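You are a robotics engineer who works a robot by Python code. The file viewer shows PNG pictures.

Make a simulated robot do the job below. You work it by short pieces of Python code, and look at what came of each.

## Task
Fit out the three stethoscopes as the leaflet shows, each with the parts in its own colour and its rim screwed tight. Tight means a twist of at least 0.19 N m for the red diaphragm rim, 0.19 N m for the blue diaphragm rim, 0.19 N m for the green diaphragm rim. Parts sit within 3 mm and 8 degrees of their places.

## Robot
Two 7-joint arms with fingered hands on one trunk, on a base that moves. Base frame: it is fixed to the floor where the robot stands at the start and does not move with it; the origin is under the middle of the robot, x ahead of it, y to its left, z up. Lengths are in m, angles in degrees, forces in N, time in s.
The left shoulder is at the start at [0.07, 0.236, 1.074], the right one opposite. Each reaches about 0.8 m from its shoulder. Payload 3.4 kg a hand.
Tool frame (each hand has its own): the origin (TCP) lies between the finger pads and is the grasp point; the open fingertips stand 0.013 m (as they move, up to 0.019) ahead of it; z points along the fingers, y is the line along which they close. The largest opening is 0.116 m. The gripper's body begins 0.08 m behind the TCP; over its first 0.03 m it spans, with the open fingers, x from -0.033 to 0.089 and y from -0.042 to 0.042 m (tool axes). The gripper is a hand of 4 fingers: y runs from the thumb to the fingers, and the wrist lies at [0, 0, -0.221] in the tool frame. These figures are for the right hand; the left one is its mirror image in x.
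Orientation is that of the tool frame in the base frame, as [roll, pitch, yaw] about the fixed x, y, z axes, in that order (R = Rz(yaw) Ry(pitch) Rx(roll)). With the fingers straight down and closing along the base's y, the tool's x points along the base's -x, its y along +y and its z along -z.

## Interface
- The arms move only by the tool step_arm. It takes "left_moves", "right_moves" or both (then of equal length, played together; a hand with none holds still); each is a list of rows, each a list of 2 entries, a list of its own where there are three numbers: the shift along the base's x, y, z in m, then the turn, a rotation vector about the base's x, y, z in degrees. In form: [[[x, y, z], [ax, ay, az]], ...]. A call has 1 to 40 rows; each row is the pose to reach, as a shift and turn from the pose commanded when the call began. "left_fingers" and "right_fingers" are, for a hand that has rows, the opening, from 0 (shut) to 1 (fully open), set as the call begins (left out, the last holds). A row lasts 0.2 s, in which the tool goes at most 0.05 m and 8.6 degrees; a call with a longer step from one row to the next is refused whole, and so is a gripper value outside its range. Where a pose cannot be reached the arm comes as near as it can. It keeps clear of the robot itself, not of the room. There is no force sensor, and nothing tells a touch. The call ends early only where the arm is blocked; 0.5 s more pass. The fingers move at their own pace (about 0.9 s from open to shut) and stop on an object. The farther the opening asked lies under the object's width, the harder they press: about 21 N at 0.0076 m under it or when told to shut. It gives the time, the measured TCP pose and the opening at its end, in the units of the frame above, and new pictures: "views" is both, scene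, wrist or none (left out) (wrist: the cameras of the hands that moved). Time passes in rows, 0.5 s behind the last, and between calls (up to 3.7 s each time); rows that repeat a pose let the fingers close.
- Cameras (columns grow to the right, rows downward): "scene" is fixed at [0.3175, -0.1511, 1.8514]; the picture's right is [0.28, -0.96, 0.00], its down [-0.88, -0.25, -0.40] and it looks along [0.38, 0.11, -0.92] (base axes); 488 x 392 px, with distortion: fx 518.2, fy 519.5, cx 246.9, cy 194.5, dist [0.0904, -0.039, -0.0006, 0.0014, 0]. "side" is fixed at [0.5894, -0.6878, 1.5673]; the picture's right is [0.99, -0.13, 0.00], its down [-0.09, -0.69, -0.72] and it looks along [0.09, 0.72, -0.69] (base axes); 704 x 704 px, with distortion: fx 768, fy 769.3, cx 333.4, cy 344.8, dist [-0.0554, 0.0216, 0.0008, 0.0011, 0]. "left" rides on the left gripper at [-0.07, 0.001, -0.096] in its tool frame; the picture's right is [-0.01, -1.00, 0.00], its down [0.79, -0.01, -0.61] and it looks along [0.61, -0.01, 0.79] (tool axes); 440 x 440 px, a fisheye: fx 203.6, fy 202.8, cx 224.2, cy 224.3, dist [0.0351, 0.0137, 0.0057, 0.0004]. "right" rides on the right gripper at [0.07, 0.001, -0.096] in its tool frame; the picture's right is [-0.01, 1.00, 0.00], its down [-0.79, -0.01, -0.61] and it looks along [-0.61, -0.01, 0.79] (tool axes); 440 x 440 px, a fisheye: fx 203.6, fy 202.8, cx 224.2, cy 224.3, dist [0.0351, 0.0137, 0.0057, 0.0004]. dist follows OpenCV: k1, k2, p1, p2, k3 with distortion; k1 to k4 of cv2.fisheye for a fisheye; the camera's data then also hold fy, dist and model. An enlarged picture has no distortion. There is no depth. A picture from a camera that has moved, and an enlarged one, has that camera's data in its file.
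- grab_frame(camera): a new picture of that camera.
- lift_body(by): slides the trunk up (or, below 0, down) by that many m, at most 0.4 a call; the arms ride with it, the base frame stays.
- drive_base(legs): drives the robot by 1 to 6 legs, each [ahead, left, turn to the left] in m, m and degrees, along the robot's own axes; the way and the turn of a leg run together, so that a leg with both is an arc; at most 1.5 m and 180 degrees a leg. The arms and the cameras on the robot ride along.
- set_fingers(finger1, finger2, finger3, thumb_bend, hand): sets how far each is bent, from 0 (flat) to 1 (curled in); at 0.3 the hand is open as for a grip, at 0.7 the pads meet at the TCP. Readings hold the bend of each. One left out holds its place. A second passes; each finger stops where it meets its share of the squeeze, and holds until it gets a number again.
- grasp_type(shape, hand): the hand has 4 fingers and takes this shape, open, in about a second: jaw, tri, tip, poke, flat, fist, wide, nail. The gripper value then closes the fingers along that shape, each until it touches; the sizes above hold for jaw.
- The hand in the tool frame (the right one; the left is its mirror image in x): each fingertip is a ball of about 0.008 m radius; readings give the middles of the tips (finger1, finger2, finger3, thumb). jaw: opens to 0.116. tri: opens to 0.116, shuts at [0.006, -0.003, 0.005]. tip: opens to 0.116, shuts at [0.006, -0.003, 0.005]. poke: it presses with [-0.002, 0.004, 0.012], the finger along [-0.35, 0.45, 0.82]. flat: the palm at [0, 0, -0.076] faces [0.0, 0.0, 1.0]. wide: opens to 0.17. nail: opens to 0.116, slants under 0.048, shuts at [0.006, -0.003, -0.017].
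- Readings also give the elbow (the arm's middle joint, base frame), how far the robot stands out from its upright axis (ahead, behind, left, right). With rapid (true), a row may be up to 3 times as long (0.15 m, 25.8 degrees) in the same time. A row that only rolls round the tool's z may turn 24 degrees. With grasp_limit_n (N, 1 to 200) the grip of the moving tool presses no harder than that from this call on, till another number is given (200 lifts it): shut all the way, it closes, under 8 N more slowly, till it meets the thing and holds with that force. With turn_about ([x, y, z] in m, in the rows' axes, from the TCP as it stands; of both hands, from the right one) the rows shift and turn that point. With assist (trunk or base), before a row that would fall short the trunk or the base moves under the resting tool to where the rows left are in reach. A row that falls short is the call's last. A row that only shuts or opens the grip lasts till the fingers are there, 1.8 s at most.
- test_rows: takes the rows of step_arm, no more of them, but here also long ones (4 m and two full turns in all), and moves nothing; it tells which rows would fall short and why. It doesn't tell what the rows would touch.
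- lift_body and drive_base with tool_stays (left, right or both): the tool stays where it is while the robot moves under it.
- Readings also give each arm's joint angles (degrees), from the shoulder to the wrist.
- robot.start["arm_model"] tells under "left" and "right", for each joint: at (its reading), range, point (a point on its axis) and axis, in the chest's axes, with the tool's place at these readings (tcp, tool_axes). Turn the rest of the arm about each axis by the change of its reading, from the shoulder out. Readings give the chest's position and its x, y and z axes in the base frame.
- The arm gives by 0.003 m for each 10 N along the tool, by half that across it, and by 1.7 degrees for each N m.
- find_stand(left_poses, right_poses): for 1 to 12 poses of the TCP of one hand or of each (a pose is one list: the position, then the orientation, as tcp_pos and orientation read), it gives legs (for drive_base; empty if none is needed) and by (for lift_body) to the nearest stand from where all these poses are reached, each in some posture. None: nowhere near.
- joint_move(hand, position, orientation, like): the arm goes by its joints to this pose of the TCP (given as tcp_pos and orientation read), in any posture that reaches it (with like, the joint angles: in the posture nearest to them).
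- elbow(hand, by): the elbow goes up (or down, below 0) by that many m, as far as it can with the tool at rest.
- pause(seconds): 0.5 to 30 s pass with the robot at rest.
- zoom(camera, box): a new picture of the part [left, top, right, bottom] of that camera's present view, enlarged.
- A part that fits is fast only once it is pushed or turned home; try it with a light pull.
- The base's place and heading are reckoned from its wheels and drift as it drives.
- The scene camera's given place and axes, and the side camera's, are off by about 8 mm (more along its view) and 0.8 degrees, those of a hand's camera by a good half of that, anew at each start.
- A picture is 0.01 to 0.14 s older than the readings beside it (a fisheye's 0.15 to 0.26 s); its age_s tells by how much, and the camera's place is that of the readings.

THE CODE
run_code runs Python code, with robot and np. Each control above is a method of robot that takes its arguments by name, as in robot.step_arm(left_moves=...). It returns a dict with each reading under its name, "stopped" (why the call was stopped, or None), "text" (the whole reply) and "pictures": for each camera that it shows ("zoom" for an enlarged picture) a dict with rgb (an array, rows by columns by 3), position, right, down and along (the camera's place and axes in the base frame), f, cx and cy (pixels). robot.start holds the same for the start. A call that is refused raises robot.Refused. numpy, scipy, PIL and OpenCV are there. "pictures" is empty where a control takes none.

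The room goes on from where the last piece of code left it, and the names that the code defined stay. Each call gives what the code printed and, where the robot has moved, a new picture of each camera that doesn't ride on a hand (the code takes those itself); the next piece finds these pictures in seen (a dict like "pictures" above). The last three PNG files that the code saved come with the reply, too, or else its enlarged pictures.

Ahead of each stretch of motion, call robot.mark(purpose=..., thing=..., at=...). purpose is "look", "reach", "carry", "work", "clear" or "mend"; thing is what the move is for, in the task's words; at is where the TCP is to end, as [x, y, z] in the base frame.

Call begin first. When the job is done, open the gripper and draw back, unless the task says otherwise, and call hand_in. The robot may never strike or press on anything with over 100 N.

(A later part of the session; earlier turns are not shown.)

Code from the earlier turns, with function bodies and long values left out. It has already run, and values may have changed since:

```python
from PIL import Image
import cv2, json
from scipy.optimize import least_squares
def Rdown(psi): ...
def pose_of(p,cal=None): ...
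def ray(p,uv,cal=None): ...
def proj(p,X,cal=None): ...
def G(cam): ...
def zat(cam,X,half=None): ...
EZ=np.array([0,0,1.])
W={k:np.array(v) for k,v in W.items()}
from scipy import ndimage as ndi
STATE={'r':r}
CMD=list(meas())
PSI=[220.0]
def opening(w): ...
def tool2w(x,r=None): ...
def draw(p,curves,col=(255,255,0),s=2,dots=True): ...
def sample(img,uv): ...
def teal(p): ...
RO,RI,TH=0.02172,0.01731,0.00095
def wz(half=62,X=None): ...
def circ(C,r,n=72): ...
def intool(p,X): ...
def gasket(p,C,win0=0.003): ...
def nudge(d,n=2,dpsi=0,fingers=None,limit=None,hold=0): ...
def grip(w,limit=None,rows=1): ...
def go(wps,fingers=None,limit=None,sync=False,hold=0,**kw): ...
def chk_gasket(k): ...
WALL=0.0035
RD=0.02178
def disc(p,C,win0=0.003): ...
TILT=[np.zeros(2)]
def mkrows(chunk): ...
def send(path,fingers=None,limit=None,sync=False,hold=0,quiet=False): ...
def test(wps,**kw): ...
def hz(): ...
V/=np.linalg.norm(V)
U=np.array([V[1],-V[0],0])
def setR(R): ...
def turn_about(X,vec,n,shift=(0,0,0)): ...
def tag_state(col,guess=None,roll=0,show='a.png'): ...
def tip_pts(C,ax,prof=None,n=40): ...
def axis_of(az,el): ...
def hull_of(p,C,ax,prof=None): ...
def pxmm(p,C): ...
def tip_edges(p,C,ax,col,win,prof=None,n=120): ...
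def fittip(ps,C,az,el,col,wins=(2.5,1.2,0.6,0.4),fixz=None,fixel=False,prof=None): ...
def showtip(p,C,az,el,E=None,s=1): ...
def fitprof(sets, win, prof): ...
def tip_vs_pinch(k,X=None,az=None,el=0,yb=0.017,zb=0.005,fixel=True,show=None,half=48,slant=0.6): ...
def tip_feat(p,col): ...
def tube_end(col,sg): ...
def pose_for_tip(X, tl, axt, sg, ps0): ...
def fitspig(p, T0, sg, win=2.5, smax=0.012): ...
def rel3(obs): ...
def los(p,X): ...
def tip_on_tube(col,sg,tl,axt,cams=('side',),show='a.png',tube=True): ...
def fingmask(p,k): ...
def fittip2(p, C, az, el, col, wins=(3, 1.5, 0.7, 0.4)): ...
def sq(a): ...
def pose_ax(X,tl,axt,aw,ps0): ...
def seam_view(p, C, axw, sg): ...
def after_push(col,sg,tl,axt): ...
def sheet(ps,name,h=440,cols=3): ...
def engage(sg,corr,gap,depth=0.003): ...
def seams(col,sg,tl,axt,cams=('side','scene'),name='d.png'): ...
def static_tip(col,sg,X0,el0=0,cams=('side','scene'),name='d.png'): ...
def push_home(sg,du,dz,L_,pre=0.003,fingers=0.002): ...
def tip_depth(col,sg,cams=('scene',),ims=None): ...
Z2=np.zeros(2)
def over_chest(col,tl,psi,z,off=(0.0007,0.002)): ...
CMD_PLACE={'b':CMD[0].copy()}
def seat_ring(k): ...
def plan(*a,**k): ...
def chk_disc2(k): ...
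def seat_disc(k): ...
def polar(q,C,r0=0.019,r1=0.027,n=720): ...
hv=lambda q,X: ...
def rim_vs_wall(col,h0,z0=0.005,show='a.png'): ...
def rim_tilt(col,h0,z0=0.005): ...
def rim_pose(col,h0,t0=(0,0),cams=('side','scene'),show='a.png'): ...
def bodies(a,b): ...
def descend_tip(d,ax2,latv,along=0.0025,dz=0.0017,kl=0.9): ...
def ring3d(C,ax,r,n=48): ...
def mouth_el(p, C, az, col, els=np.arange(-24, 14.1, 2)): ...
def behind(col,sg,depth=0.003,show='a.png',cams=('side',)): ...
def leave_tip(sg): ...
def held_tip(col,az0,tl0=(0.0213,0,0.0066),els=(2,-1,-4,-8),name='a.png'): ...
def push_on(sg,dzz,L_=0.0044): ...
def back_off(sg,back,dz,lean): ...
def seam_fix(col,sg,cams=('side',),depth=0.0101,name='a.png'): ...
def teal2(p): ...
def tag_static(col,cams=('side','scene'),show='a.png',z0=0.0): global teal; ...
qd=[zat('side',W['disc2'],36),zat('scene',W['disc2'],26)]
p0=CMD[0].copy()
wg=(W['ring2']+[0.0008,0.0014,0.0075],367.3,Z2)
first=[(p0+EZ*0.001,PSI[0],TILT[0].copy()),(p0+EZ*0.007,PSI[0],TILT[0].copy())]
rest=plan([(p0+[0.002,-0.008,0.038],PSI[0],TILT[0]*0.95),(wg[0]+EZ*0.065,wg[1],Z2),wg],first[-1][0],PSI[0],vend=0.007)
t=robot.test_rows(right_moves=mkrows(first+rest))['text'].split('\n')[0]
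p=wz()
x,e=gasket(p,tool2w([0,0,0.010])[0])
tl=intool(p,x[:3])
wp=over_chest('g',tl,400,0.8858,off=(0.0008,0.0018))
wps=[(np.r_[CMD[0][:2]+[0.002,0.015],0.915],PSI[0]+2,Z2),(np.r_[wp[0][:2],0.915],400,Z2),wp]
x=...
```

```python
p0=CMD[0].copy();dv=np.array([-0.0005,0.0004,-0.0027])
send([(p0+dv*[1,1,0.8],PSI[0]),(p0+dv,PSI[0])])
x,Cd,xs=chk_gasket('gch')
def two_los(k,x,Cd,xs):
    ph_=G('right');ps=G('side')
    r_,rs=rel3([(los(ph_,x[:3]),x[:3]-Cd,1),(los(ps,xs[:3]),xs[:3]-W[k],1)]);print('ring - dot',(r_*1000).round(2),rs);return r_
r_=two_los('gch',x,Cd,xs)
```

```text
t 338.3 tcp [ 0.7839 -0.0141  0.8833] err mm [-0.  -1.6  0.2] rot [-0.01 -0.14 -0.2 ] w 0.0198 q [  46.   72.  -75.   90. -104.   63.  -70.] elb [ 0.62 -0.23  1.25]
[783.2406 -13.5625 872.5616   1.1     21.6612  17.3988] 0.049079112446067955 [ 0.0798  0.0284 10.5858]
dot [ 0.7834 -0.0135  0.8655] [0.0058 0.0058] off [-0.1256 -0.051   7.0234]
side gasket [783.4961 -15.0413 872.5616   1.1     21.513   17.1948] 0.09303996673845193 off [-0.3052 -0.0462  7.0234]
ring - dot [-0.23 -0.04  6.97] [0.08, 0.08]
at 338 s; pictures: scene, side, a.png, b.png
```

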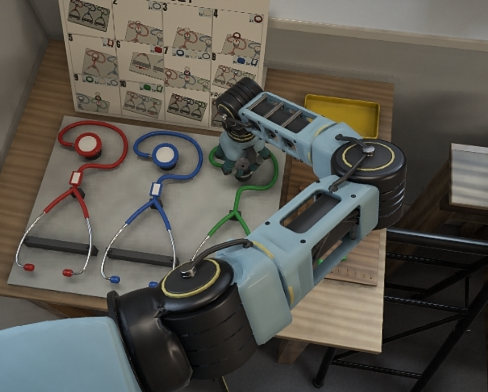

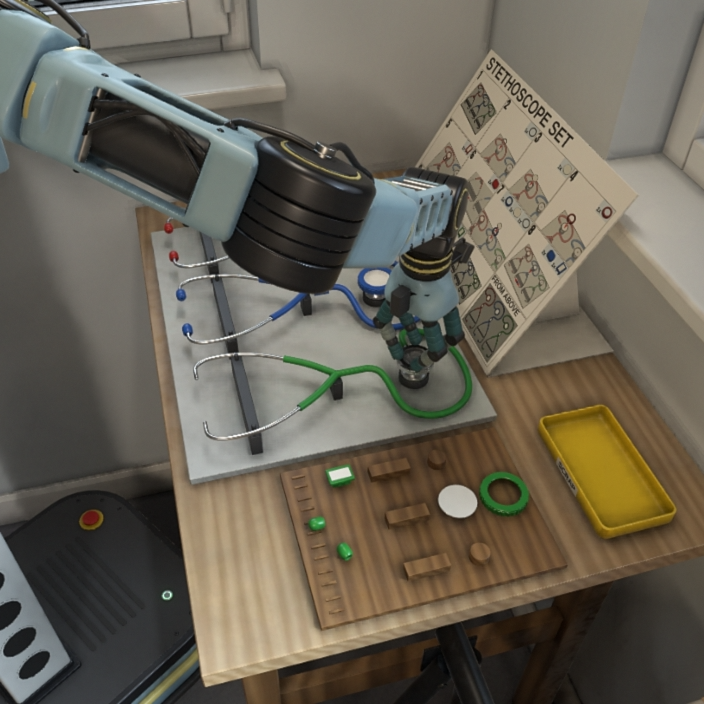

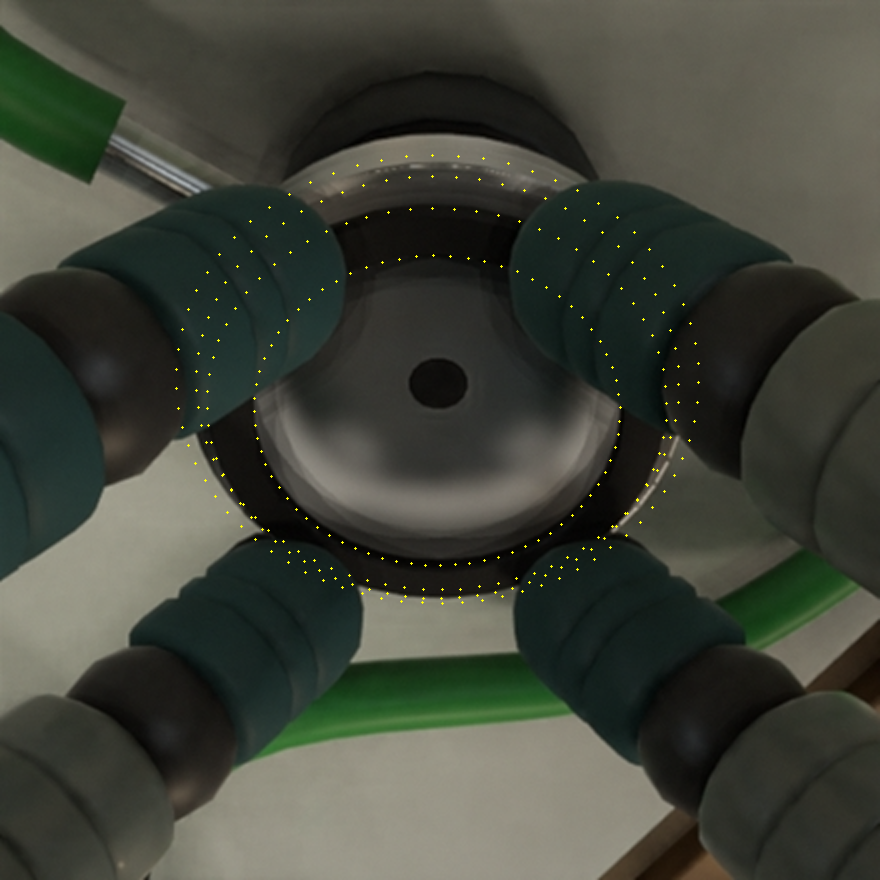

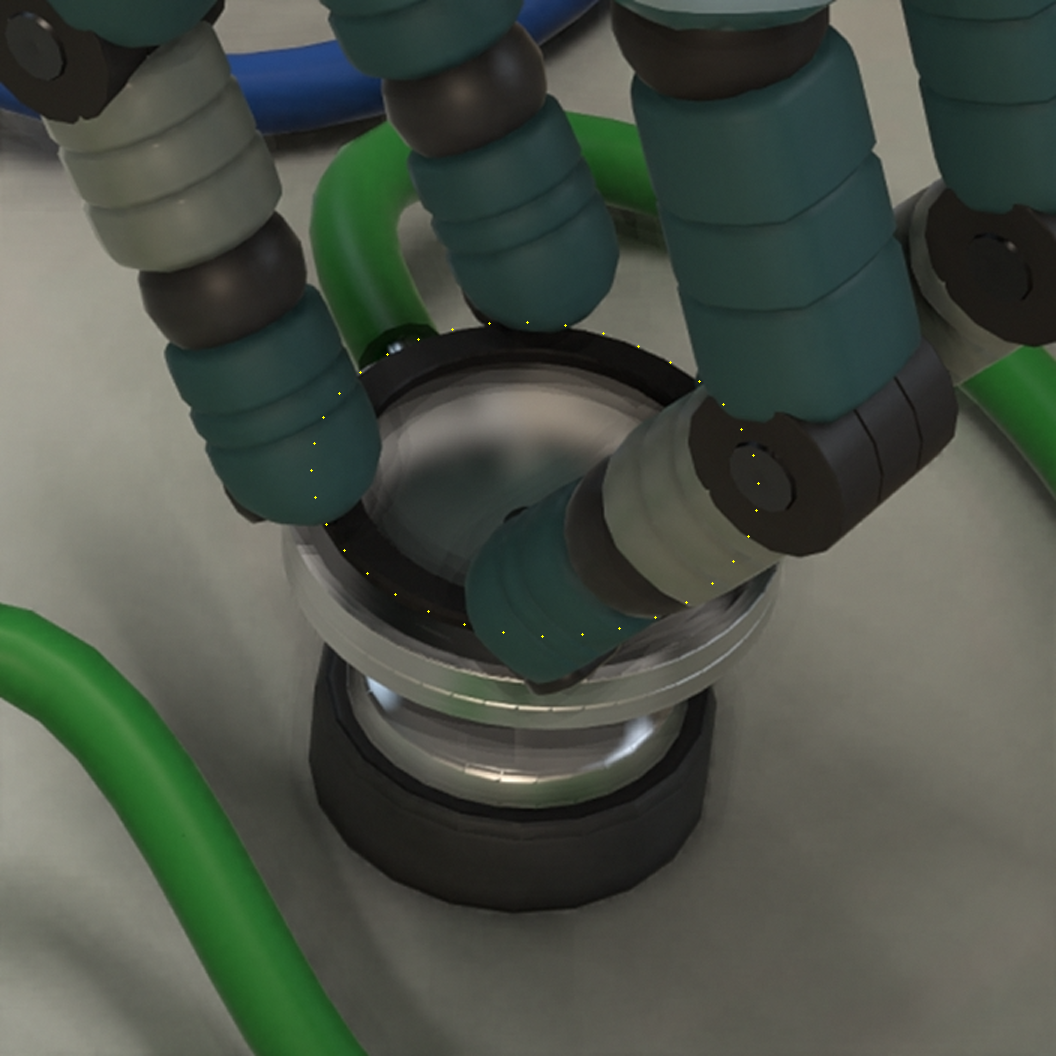

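```python
robot.mark(purpose="clear",thing="seal ring for the green stethoscope",at=[float(v) for v in CMD[0]+[0,0,0.03]])
CMD_PLACE['g']=CMD[0].copy();print(CMD[0]-W['gch'])
grip(0.043)
seat_ring('gch')
```

```text
[0.0001 0.0025 0.0176]
t 339.2 tcp [ 0.7839 -0.0141  0.8832] err mm [-0.  -1.6  0.1] rot [-0.01 -0.14 -0.2 ] w 0.043 q [  46.   72.  -75.   90. -104.   63.  -70.] elb [ 0.62 -0.23  1.25]
[[ 19.   28.3   4.8]
 [-19.7  29.1   4.1]
 [-18.4 -29.2   3.9]
 [ 18.5 -29.3   3.8]] None
ring - dot [3.05 1.89 7.41] res 0.11
at 339 s; pictures: scene, side, a.png
```

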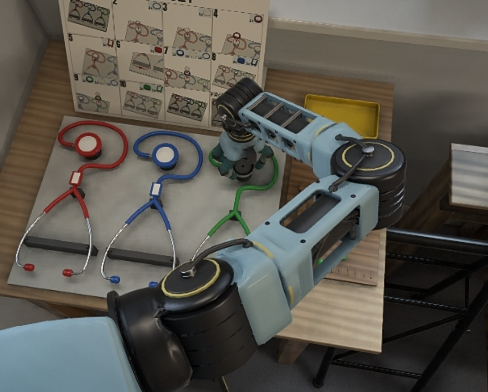

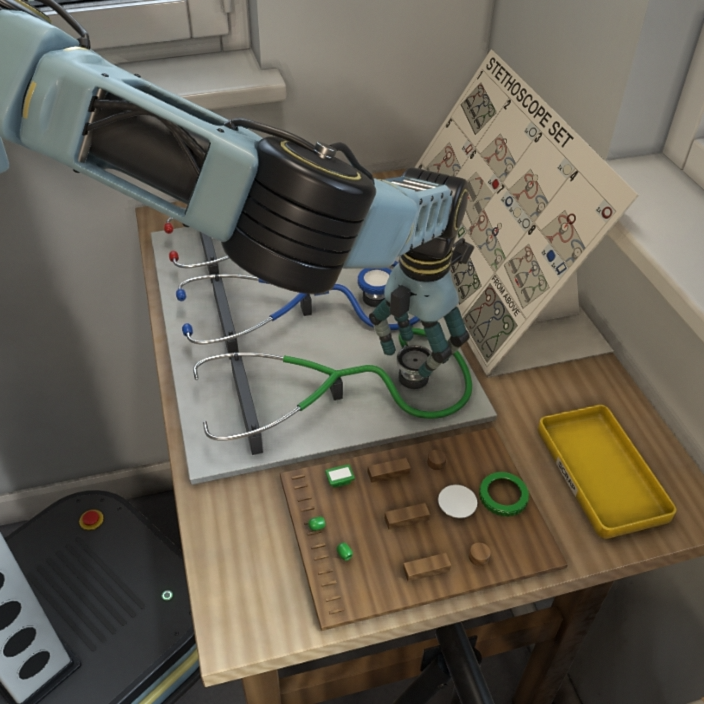

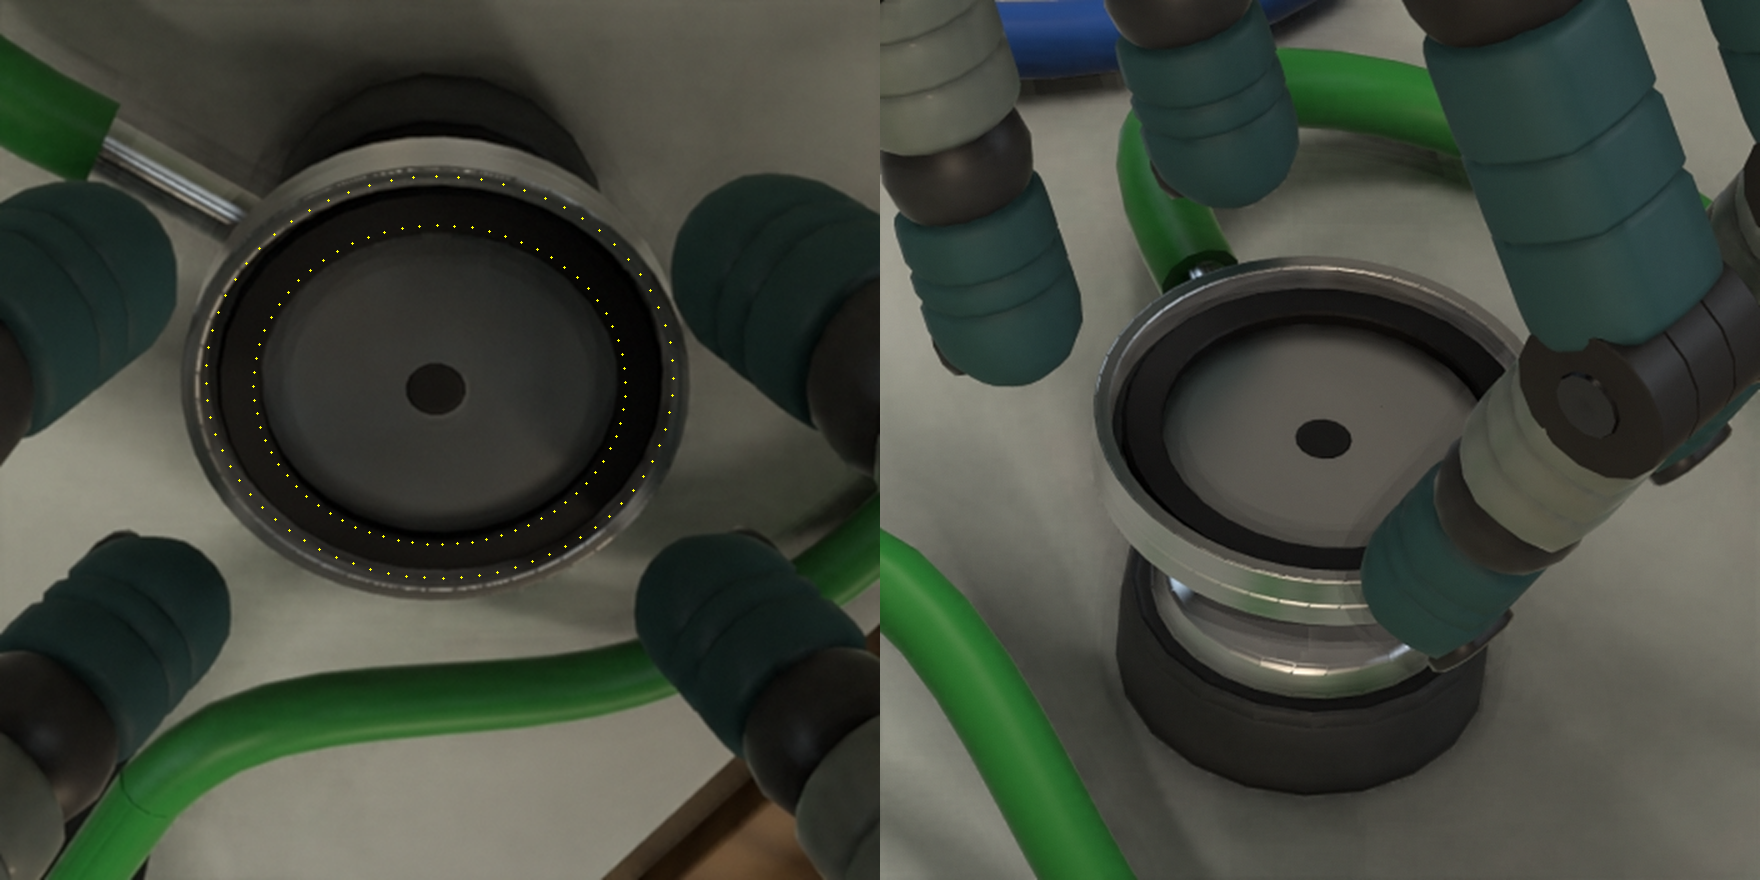

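```python
wg=(W['disc2']+[0.0008,0.0012,0.0076],367.3,Z2)
robot.mark(purpose="reach",thing="diaphragm for the green stethoscope",at=[float(v) for v in wg[0]])
wps=[(np.r_[CMD[0][:2]+[0,-0.004],0.912],PSI[0],Z2),(np.r_[wg[0][:2],0.908],367.3,Z2),wg]
if test(wps,vend=0.007):
    go(wps,vend=0.007)
    p=wz();x,e=disc(p,W['disc2']);tl=intool(p,x[:3]);print('disc in tool',tl*1000,e)
    sheet([draw(p,[circ(x[:3],RD)]),zat('side',W['gch'],36),zat('scene',W['gch'],24)],'a.png',660,3)
```

```text
11 every row is in reach
t 341.8 tcp [ 0.792  -0.2177  0.8471] err mm [-0.3 -1.2 -1.5] rot [-0.43  0.25 -0.4 ] w 0.0437 q [ 33.  87. -81.  77. -80.  44. -71.] elb [ 0.59 -0.28  1.29]
disc in tool [ 0.8998 -1.5529  6.57  ] 0.033207690621800595
at 342 s; pictures: scene, side, a.png
```

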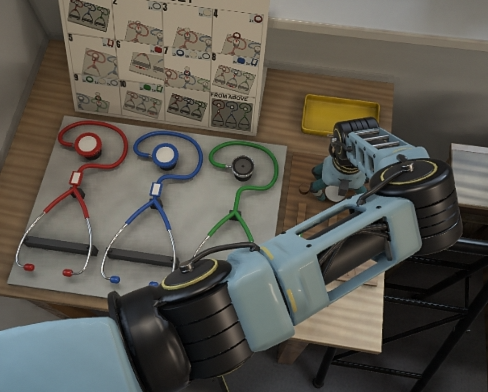

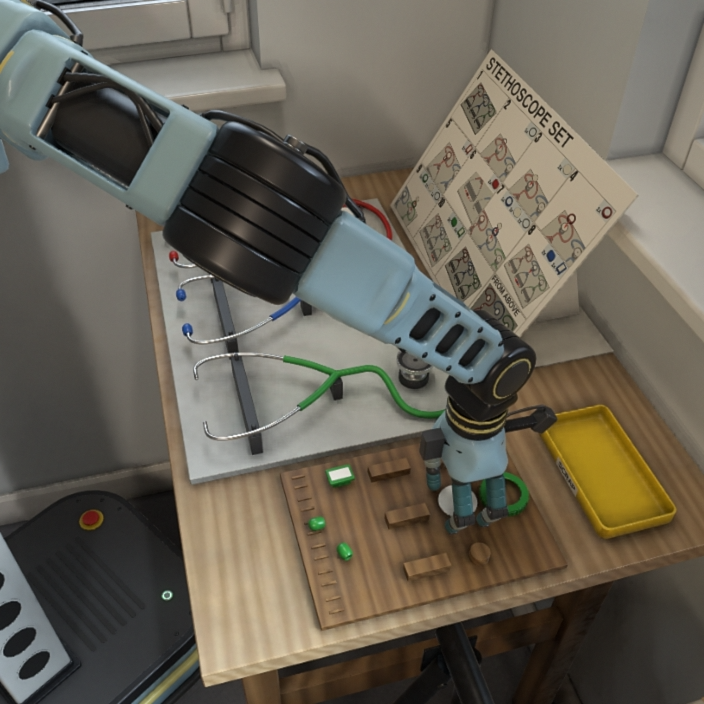

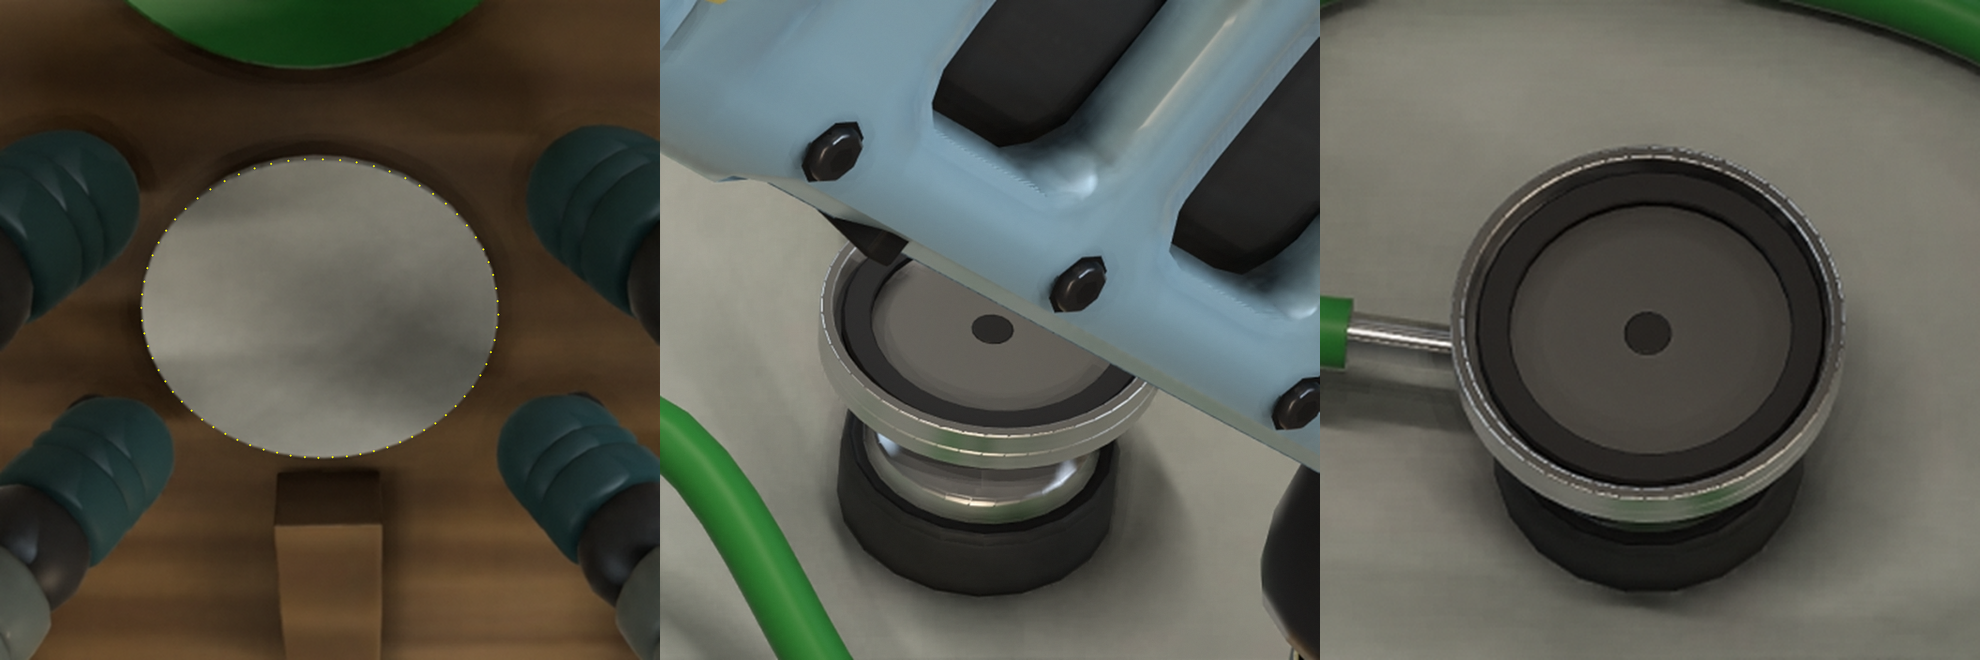

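```python
nudge(V*0.0013+U*0.0007+EZ*0.0007,1,fingers=0,limit=5,hold=3)
print(np.array(STATE['r']['right_fingertips'])*1000)
robot.mark(purpose="carry",thing="diaphragm for the green stethoscope",at=[float(v) for v in W['gch']+[0,0,0.017]])
nudge(EZ*0.014,2)
p=wz();x,e=disc(p,tool2w([0,0,0.010])[0]);tl=intool(p,x[:3]);print('disc in tool',tl*1000,e,np.array(STATE['r']['right_fingertips'])*1000)
Image.fromarray(draw(p,[circ(x[:3],RD)])).save('a.png')
```

```text
t 343.2 tcp [ 0.7928 -0.2173  0.8503] err mm [-0.1 -2.2  1. ] rot [-0.43  0.25 -0.4 ] w 0.0259 q [ 33.  87. -81.  78. -81.  44. -70.] elb [ 0.59 -0.28  1.29]
[[ 20.1  16.    2.1]
 [-19.7  18.4   4.4]
 [-18.2 -18.6   4.2]
 [ 19.5 -17.    3.2]]
t 344.3 tcp [ 0.7928 -0.2176  0.8624] err mm [-0.1 -2.5 -0.9] rot [-0.42  0.15 -0.4 ] w 0.0218 q [ 34.  90. -80.  80. -81.  45. -70.] elb [ 0.59 -0.29  1.3 ]
disc in tool [ 0.4697 -0.4308  9.1846] 0.10428440223425706 [[ 18.8  13.7   2.8]
 [-18.7  15.6   2.9]
 [-18.3 -15.8   3.3]
 [ 18.5 -15.5   3.5]]
at 344 s; pictures: scene, side, a.png
```

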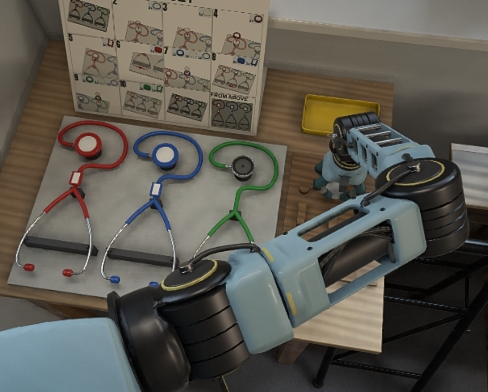

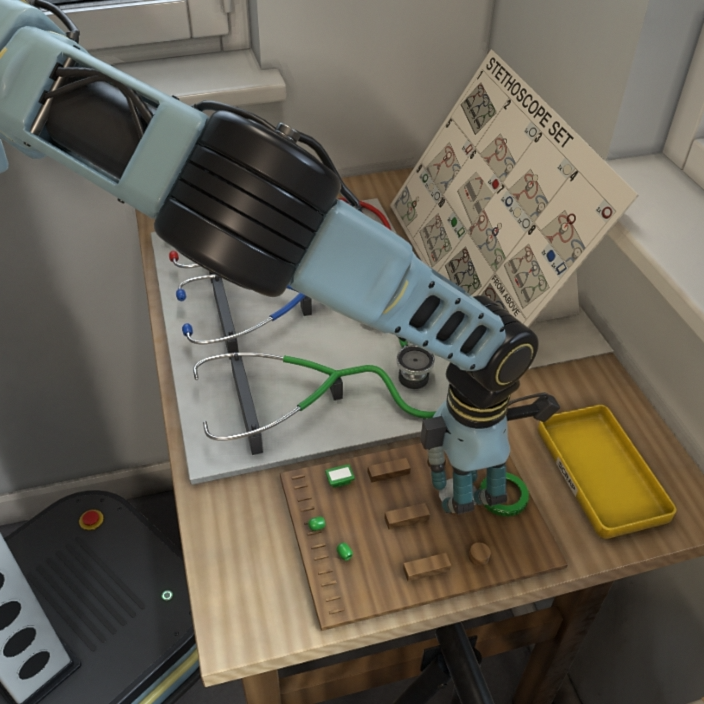

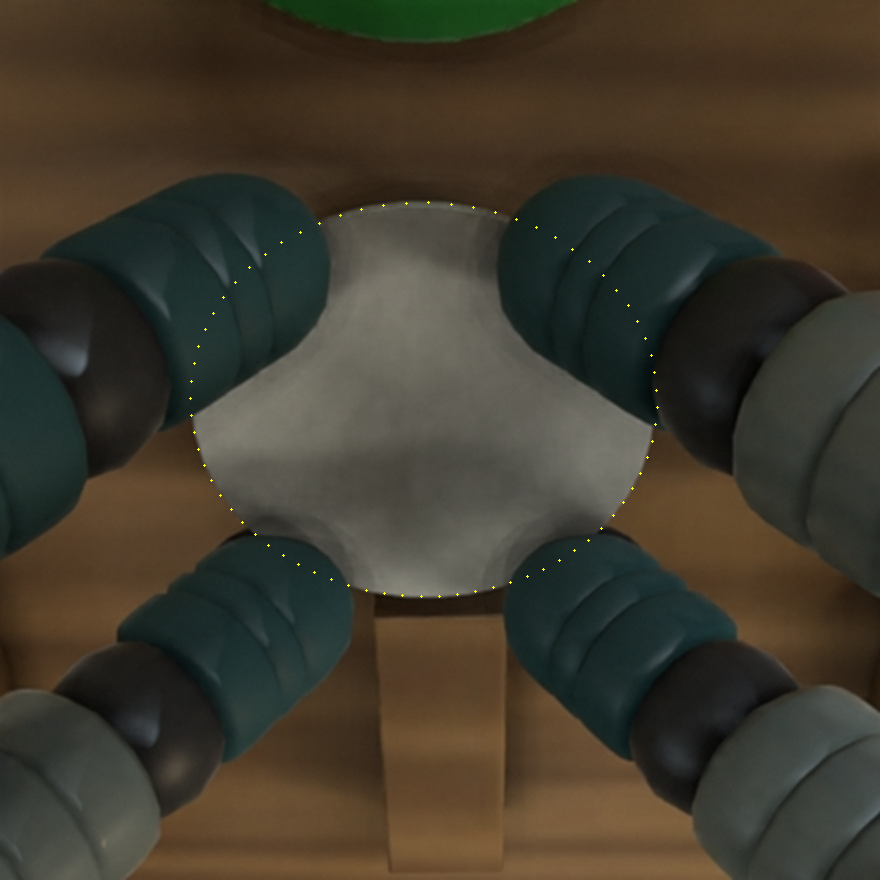

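```python
XcG=CMD_PLACE['g']+Rdown(400)@np.array([0.00008,0.00003,0])+[0.0002,-0.0002,0]
X=XcG-Rdown(400)@np.array([tl[0],tl[1],0]);X[2]=0.8852;wp=(X,400,Z2)
wps=[(np.r_[CMD[0][:2]+[-0.002,0.015],0.912],PSI[0]+2,Z2),(np.r_[wp[0][:2],0.912],400,Z2),wp]
if test(wps,vend=0.006):
    go(wps,vend=0.006)
    x,xs=chk_disc2('gch')
```

```text
11 every row is in reach
t 347.0 tcp [ 0.7822 -0.0167  0.8863] err mm [-1.9 -3.4  1.1] rot [-0.28  0.02  0.1 ] w 0.02 q [  45.   72.  -74.   90. -104.   64.  -71.] elb [ 0.62 -0.23  1.25]
disc in tool [-0.7648  0.2387 13.6074] 0.11734998798431191
static: disc - dot [-2.42 -0.56  8.35] res 0.15
at 347 s; pictures: scene, side, a.png, b.png
```

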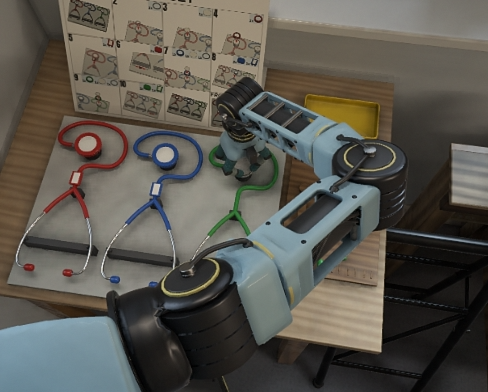

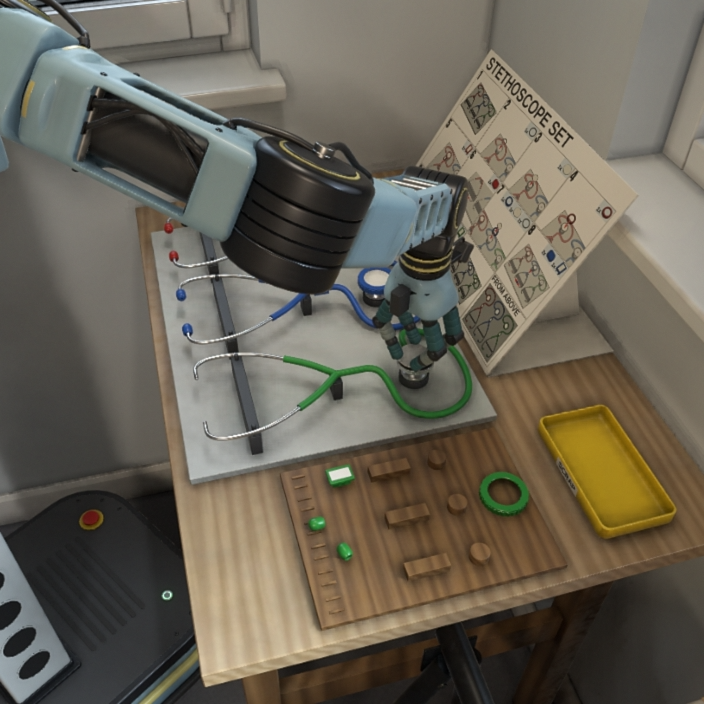

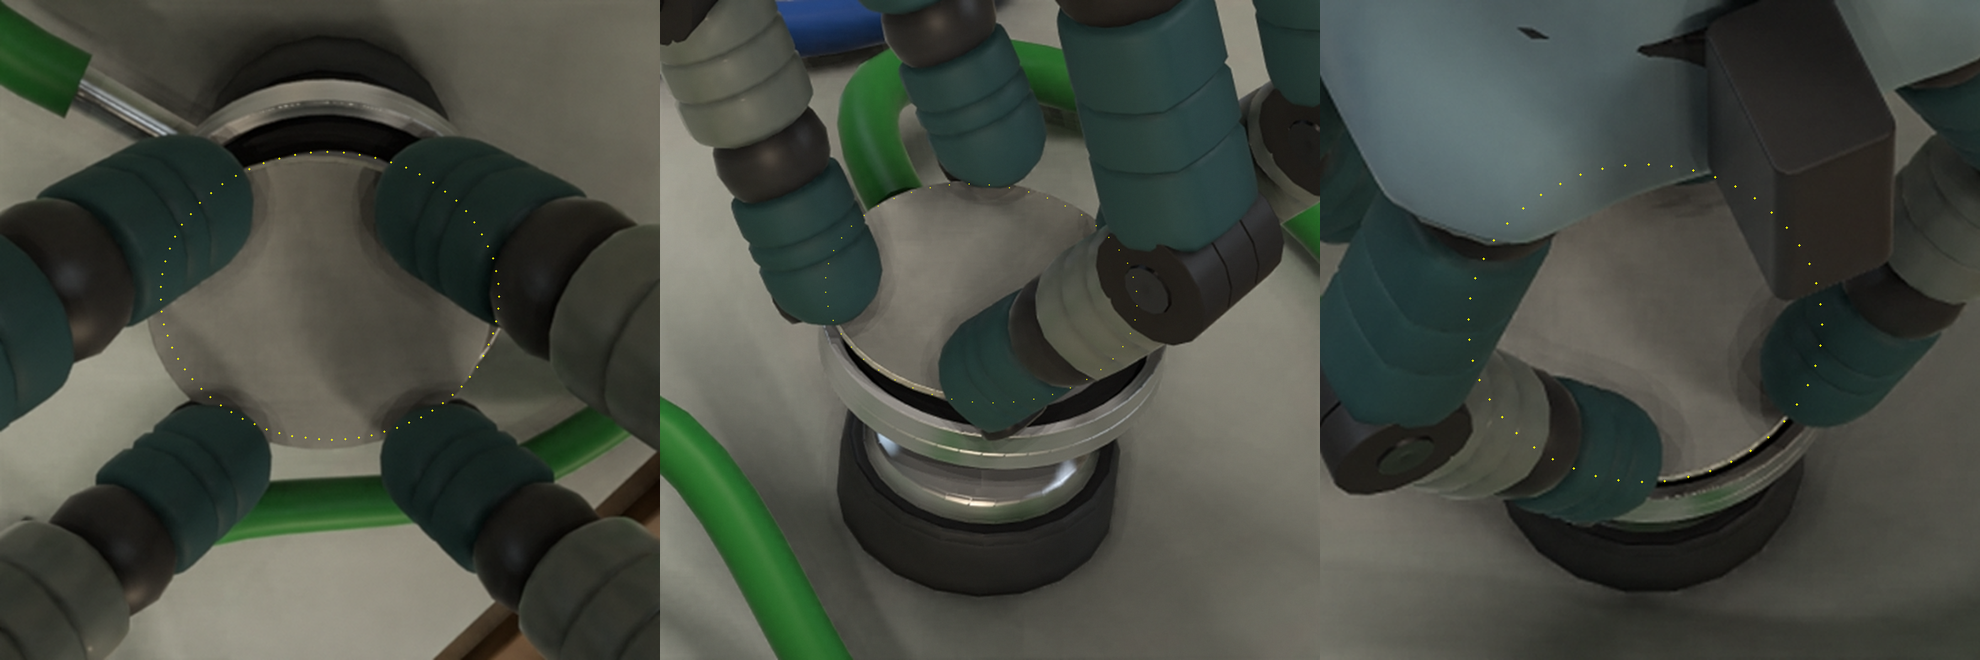

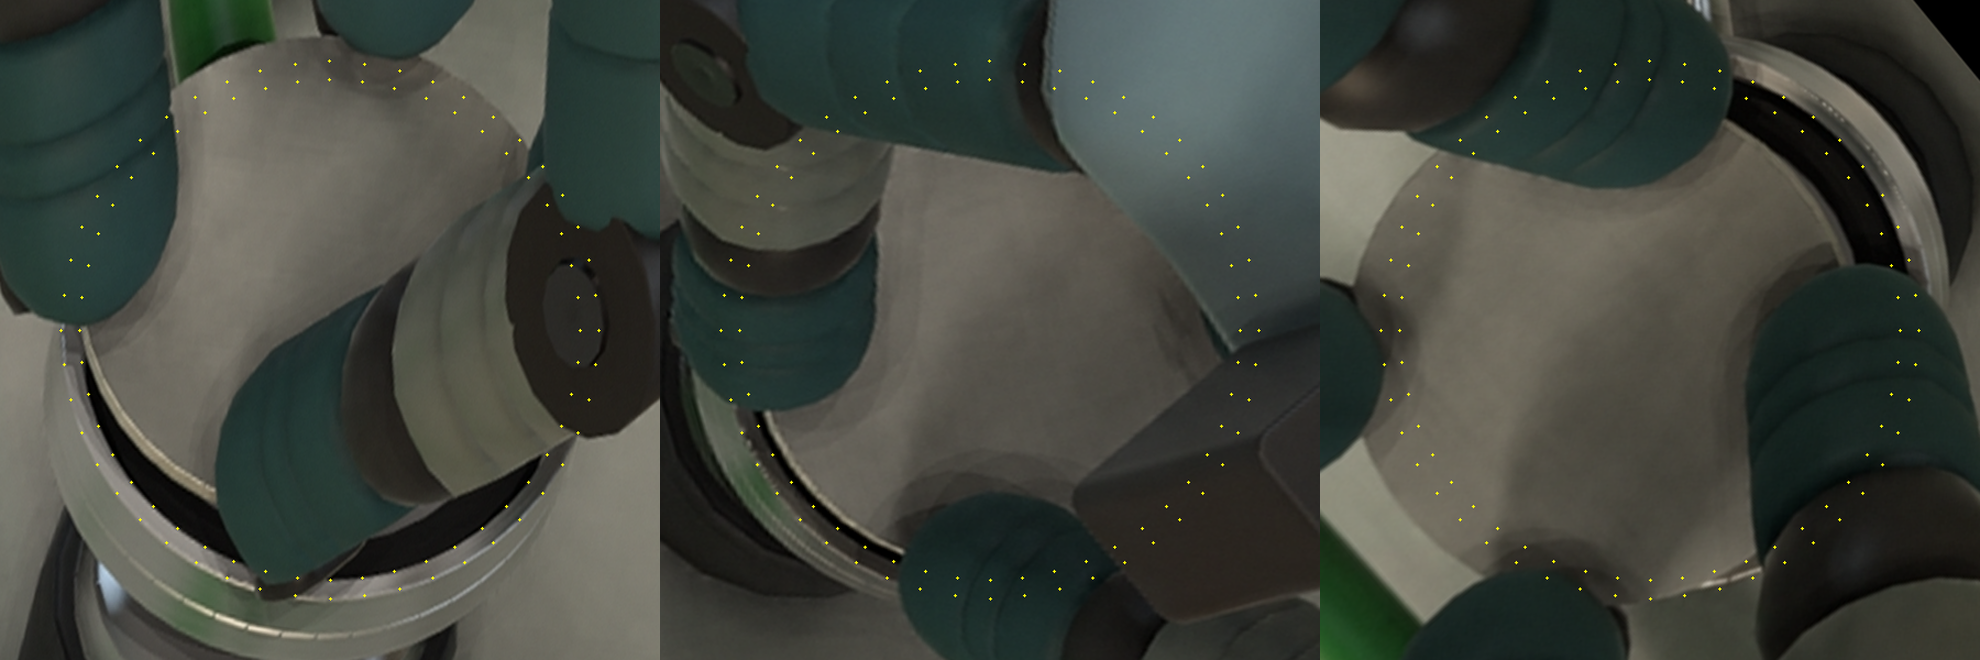

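```python
def disc_edges(p,C,win,t=0.0006,n=180):
    o=pose_of(p)[0];az=np.arctan2(o[1]-C[1],o[0]-C[0]);th=np.linspace(0,2*np.pi,n,endpoint=False);near=np.cos(th-az)>0
    rs=np.arange(RD-win,RD+win,0.00002);N=np.c_[np.cos(th),np.sin(th),0*th];P_=C+rs[None,:,None]*N[:,None]-(near*t)[:,None,None]*EZ
    uv=proj(p,P_.reshape(-1,3)).reshape(n,-1,2);im=p['rgb'].astype(float)
    g=np.stack([ndi.gaussian_filter(sample(im[...,c],uv),(0.8,5),order=(0,1),mode='nearest') for c in range(3)],-1)
    sc=np.where((np.cos(th-az)>0.25)[:,None],-g.mean(-1),np.linalg.norm(g,axis=-1)/1.7);j=sc.argmax(1);e=uv[np.arange(n),j]
    tm=ndi.binary_dilation(teal(p)>2.5,iterations=3).astype(float);inner=uv[np.arange(n),np.maximum(j-50,0)];rgb=np.stack([sample(im[...,c],inner) for c in range(3)],-1)
    ok=(sample(tm,e)<0.1)&(sample(tm,inner)<0.1)&(j>2)&(j<len(rs)-3)&(sc.max(1)>0.12)&(rgb[:,0]>=rgb[:,2])&(rgb.mean(1)>55)
    return e[ok],near[ok]
def fitdisc(ps,C,wins=(0.002,0.001,0.0005,0.0004),t=0.0006,fixz=None,freet=False):
    x=np.r_[C,t]*1000
    for w in wins:
        E=[disc_edges(p,x[:3]/1000,w,x[3]/1000) for p in ps];RS=[ray(p,e) for p,(e,nr) in zip(ps,E)];x0=x.copy();k=0.3 if w>0.0008 else 0.08
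        def f(x):
            rs=[]
            for (o,d),(e,nr) in zip(RS,E):
                z=(x[2]-nr*x[3])/1000;q=o+d*((z-o[2])/d[:,2])[:,None];rs.append(np.linalg.norm(q[:,:2]*1000-x[:2],axis=1)-RD*1000)
            r_=np.concatenate(rs);return np.r_[np.sign(r_)*k*np.sqrt(np.log1p((r_/k)**2)),(x-x0)*0.02,(x[3]-t*1000)*(0 if freet else 100),(x[2]-fixz*1000)*100 if fixz else 0]
        s=least_squares(f,x);x=s.x
    return x/1000,np.median(np.abs(s.fun[:-6])),E
xd,e,E=fitdisc(qd,W['disc2'],freet=True);print(xd*1000,e,W['disc2']*1000);TD=xd[3]
def chk_disc3(k,C0,z0=0.0095):
    p=wz();x,e,E=fitdisc([p],tool2w([0.0004,-0.0004,z0])[0],t=TD);print('disc in tool',(intool(p,x[:3])*1000).round(2),'res %.3f n %d'%(e,len(E[0][0])))
    qs=[zat('side',W[k],32),zat('scene',W[k],22)];xs,e,Es=fitdisc(qs,W[k]+C0,t=TD);print('static: disc - dot',((xs[:3]-W[k])*1000).round(2),'res %.3f'%e,[len(a[0]) for a in Es])
    ims=[]
    for q,(ed,nr),c in zip([p]+qs,E+Es,[x,xs,xs]):
        im=draw(q,[circ(c[:3],RD,48)]).copy()
        for u,v in ed: cv2.circle(im,(int(round(u)),int(round(v))),1,(255,0,255),-1)
        ims.append(im)
    sheet([cv2.resize(i,None,fx=1,fy=1) for i in ims],'a.png',660,3);return p,x,qs,xs
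```

```text
[ 791.564  -217.6702  841.0094   -0.0954] 0.022096500557222676 [ 791.549  -217.6917  841.0469]
at 347 s; pictures: none, as the robot has not moved
```

```python
def chk_disc3(k,C0,z0=0.0095,t=0.0006):
    p=wz();x,e,E=fitdisc([p],tool2w([0.0004,-0.0004,z0])[0],t=t);print('disc in tool',(intool(p,x[:3])*1000).round(2),'res %.3f n %d'%(e,len(E[0][0])))
    qs=[zat('side',W[k],32),zat('scene',W[k],22)];xs,e,Es=fitdisc(qs,W[k]+C0,t=t);print('static: disc - dot',((xs[:3]-W[k])*1000).round(2),'res %.3f'%e,[len(a[0]) for a in Es])
    x2,e,_=fitdisc(qs,xs[:3],wins=(0.0006,0.0004),t=t,freet=True);print('  free thickness',((x2[:3]-W[k])*1000).round(2),round(x2[3]*1000,2),'res %.3f'%e)
    ims=[]
    for q,(ed,nr),c in zip([p]+qs,E+Es,[x,xs,xs]):
        im=draw(q,[circ(c[:3],RD,48)]).copy()
        for u,v in ed: cv2.circle(im,(int(round(u*2+.5)),int(round(v*2+.5))),2,(255,0,255),-1)
        ims.append(im)
    sheet(ims,'a.png',660,3);return p,x,qs,xs
p,x,qs,xs=chk_disc3('gch',np.array([-0.0015,-0.001,0.009]))
```

```text
disc in tool [ 1.1  -0.87  9.3 ] res 0.029 n 63
static: disc - dot [-2.5  -0.77  8.97] res 0.029 [64, 26]
  free thickness [-2.28 -0.84  9.15] 0.99 res 0.055
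at 347 s; pictures: a.png
```

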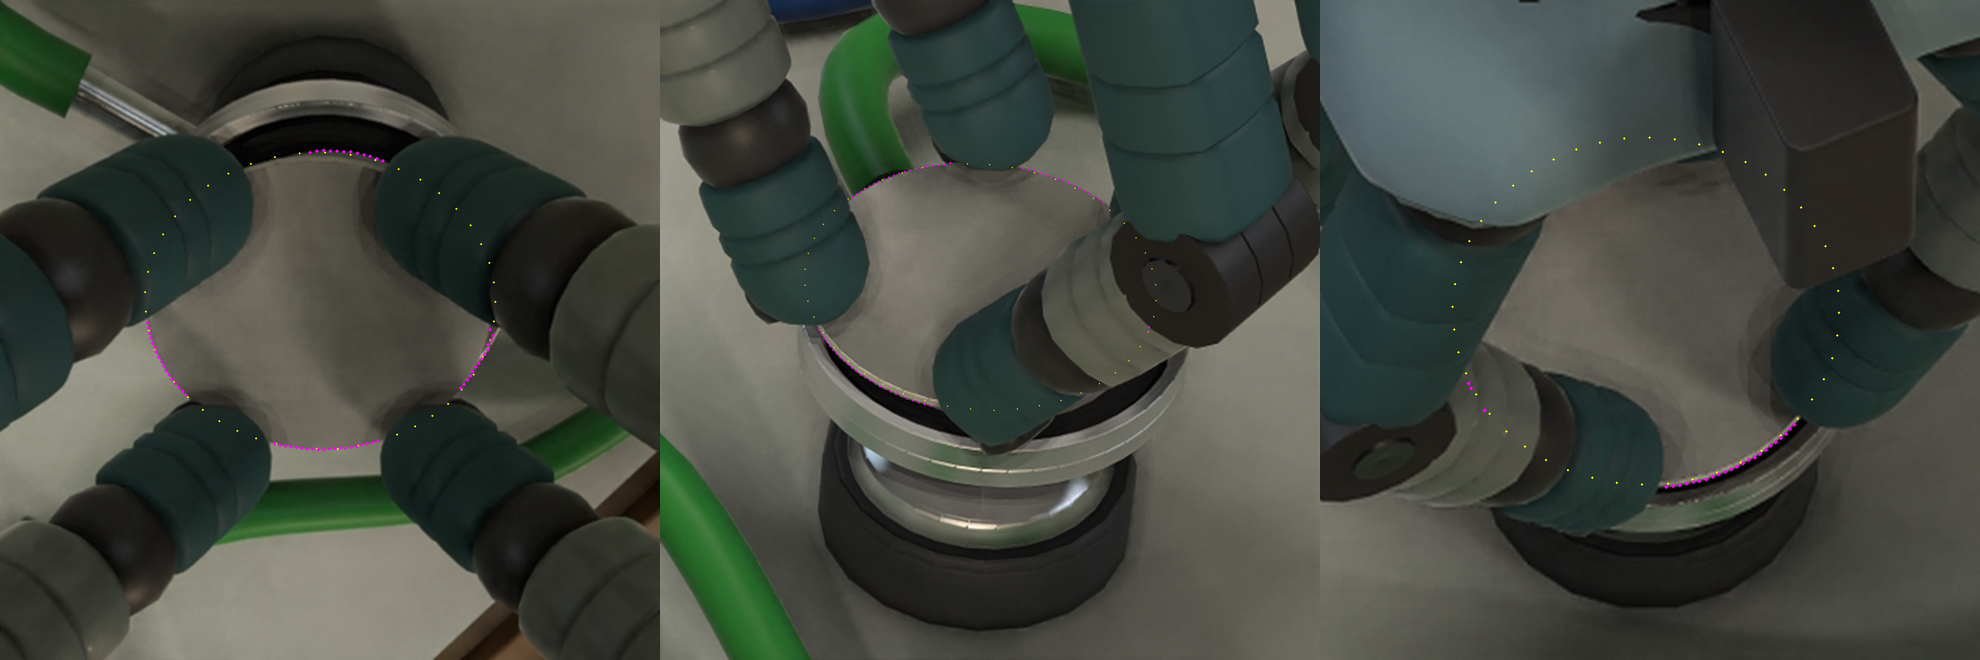

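```python
p0=CMD[0].copy();dv=np.array([0.0021,0.0006,-0.0019])
send([(p0+dv*[0.9,0.9,0.6],PSI[0]),(p0+dv,PSI[0])])
p,x,qs,xs=chk_disc3('gch',np.array([0,-0.0002,0.0072]),t=0.001)
```

```text
t 348.0 tcp [ 0.7837 -0.0135  0.882 ] err mm [-2.5 -0.8 -1.3] rot [-0.28  0.02  0.  ] w 0.0197 q [  45.   72.  -74.   89. -104.   64.  -71.] elb [ 0.62 -0.23  1.25]
disc in tool [ 0.36 -1.35  9.  ] res 0.060 n 50
static: disc - dot [-0.46  0.58  6.1 ] res 0.050 [60, 27]
  free thickness [-0.19  0.51  6.35] 1.51 res 0.047
at 348 s; pictures: scene, side, a.png
```

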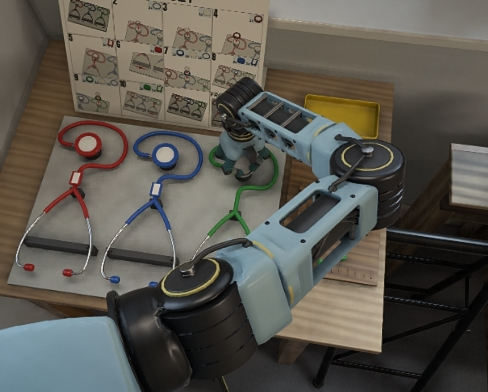

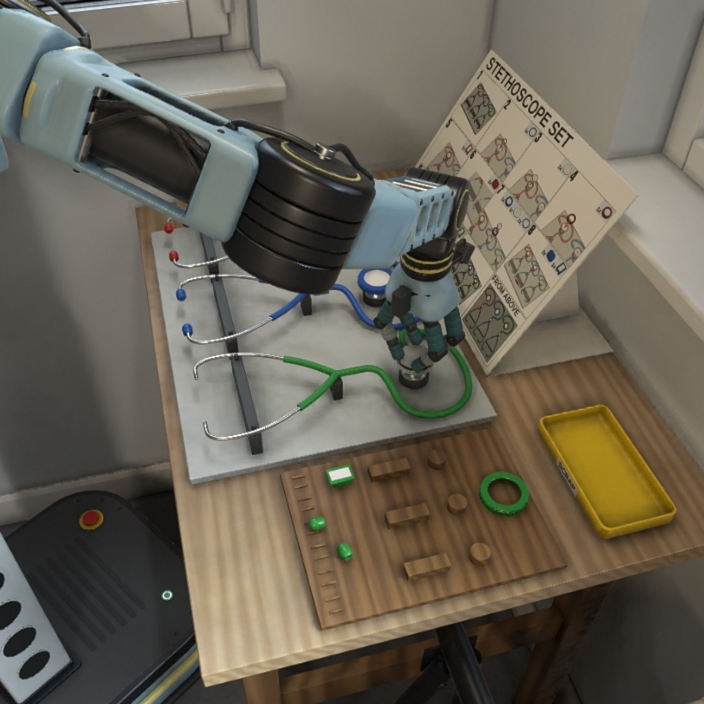

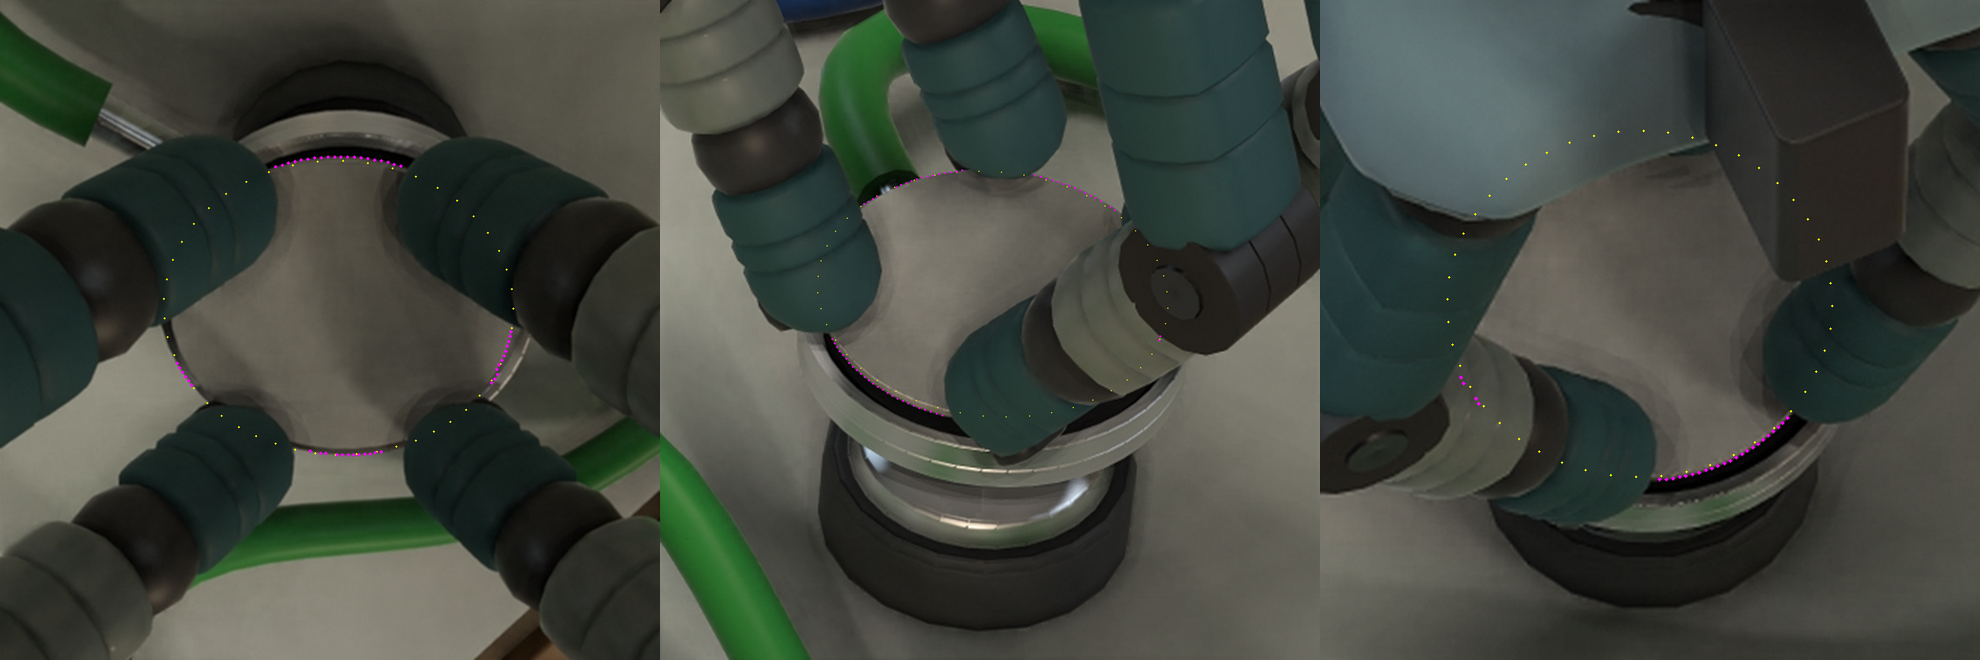

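```python
Cw=W['gch']+[0,-0.0002,WALL]
ph_=zat('right',tool2w([0,0,0.011])[0],50)
a=ph_['rgb'].astype(float);a=np.clip(a*2.0,0,255).astype(np.uint8)
b=np.clip(zat('side',Cw,22)['rgb'].astype(float)*1.6,0,255).astype(np.uint8)
sheet([a,b],'a.png',980,2)
```

```text
at 348 s; pictures: a.png
```

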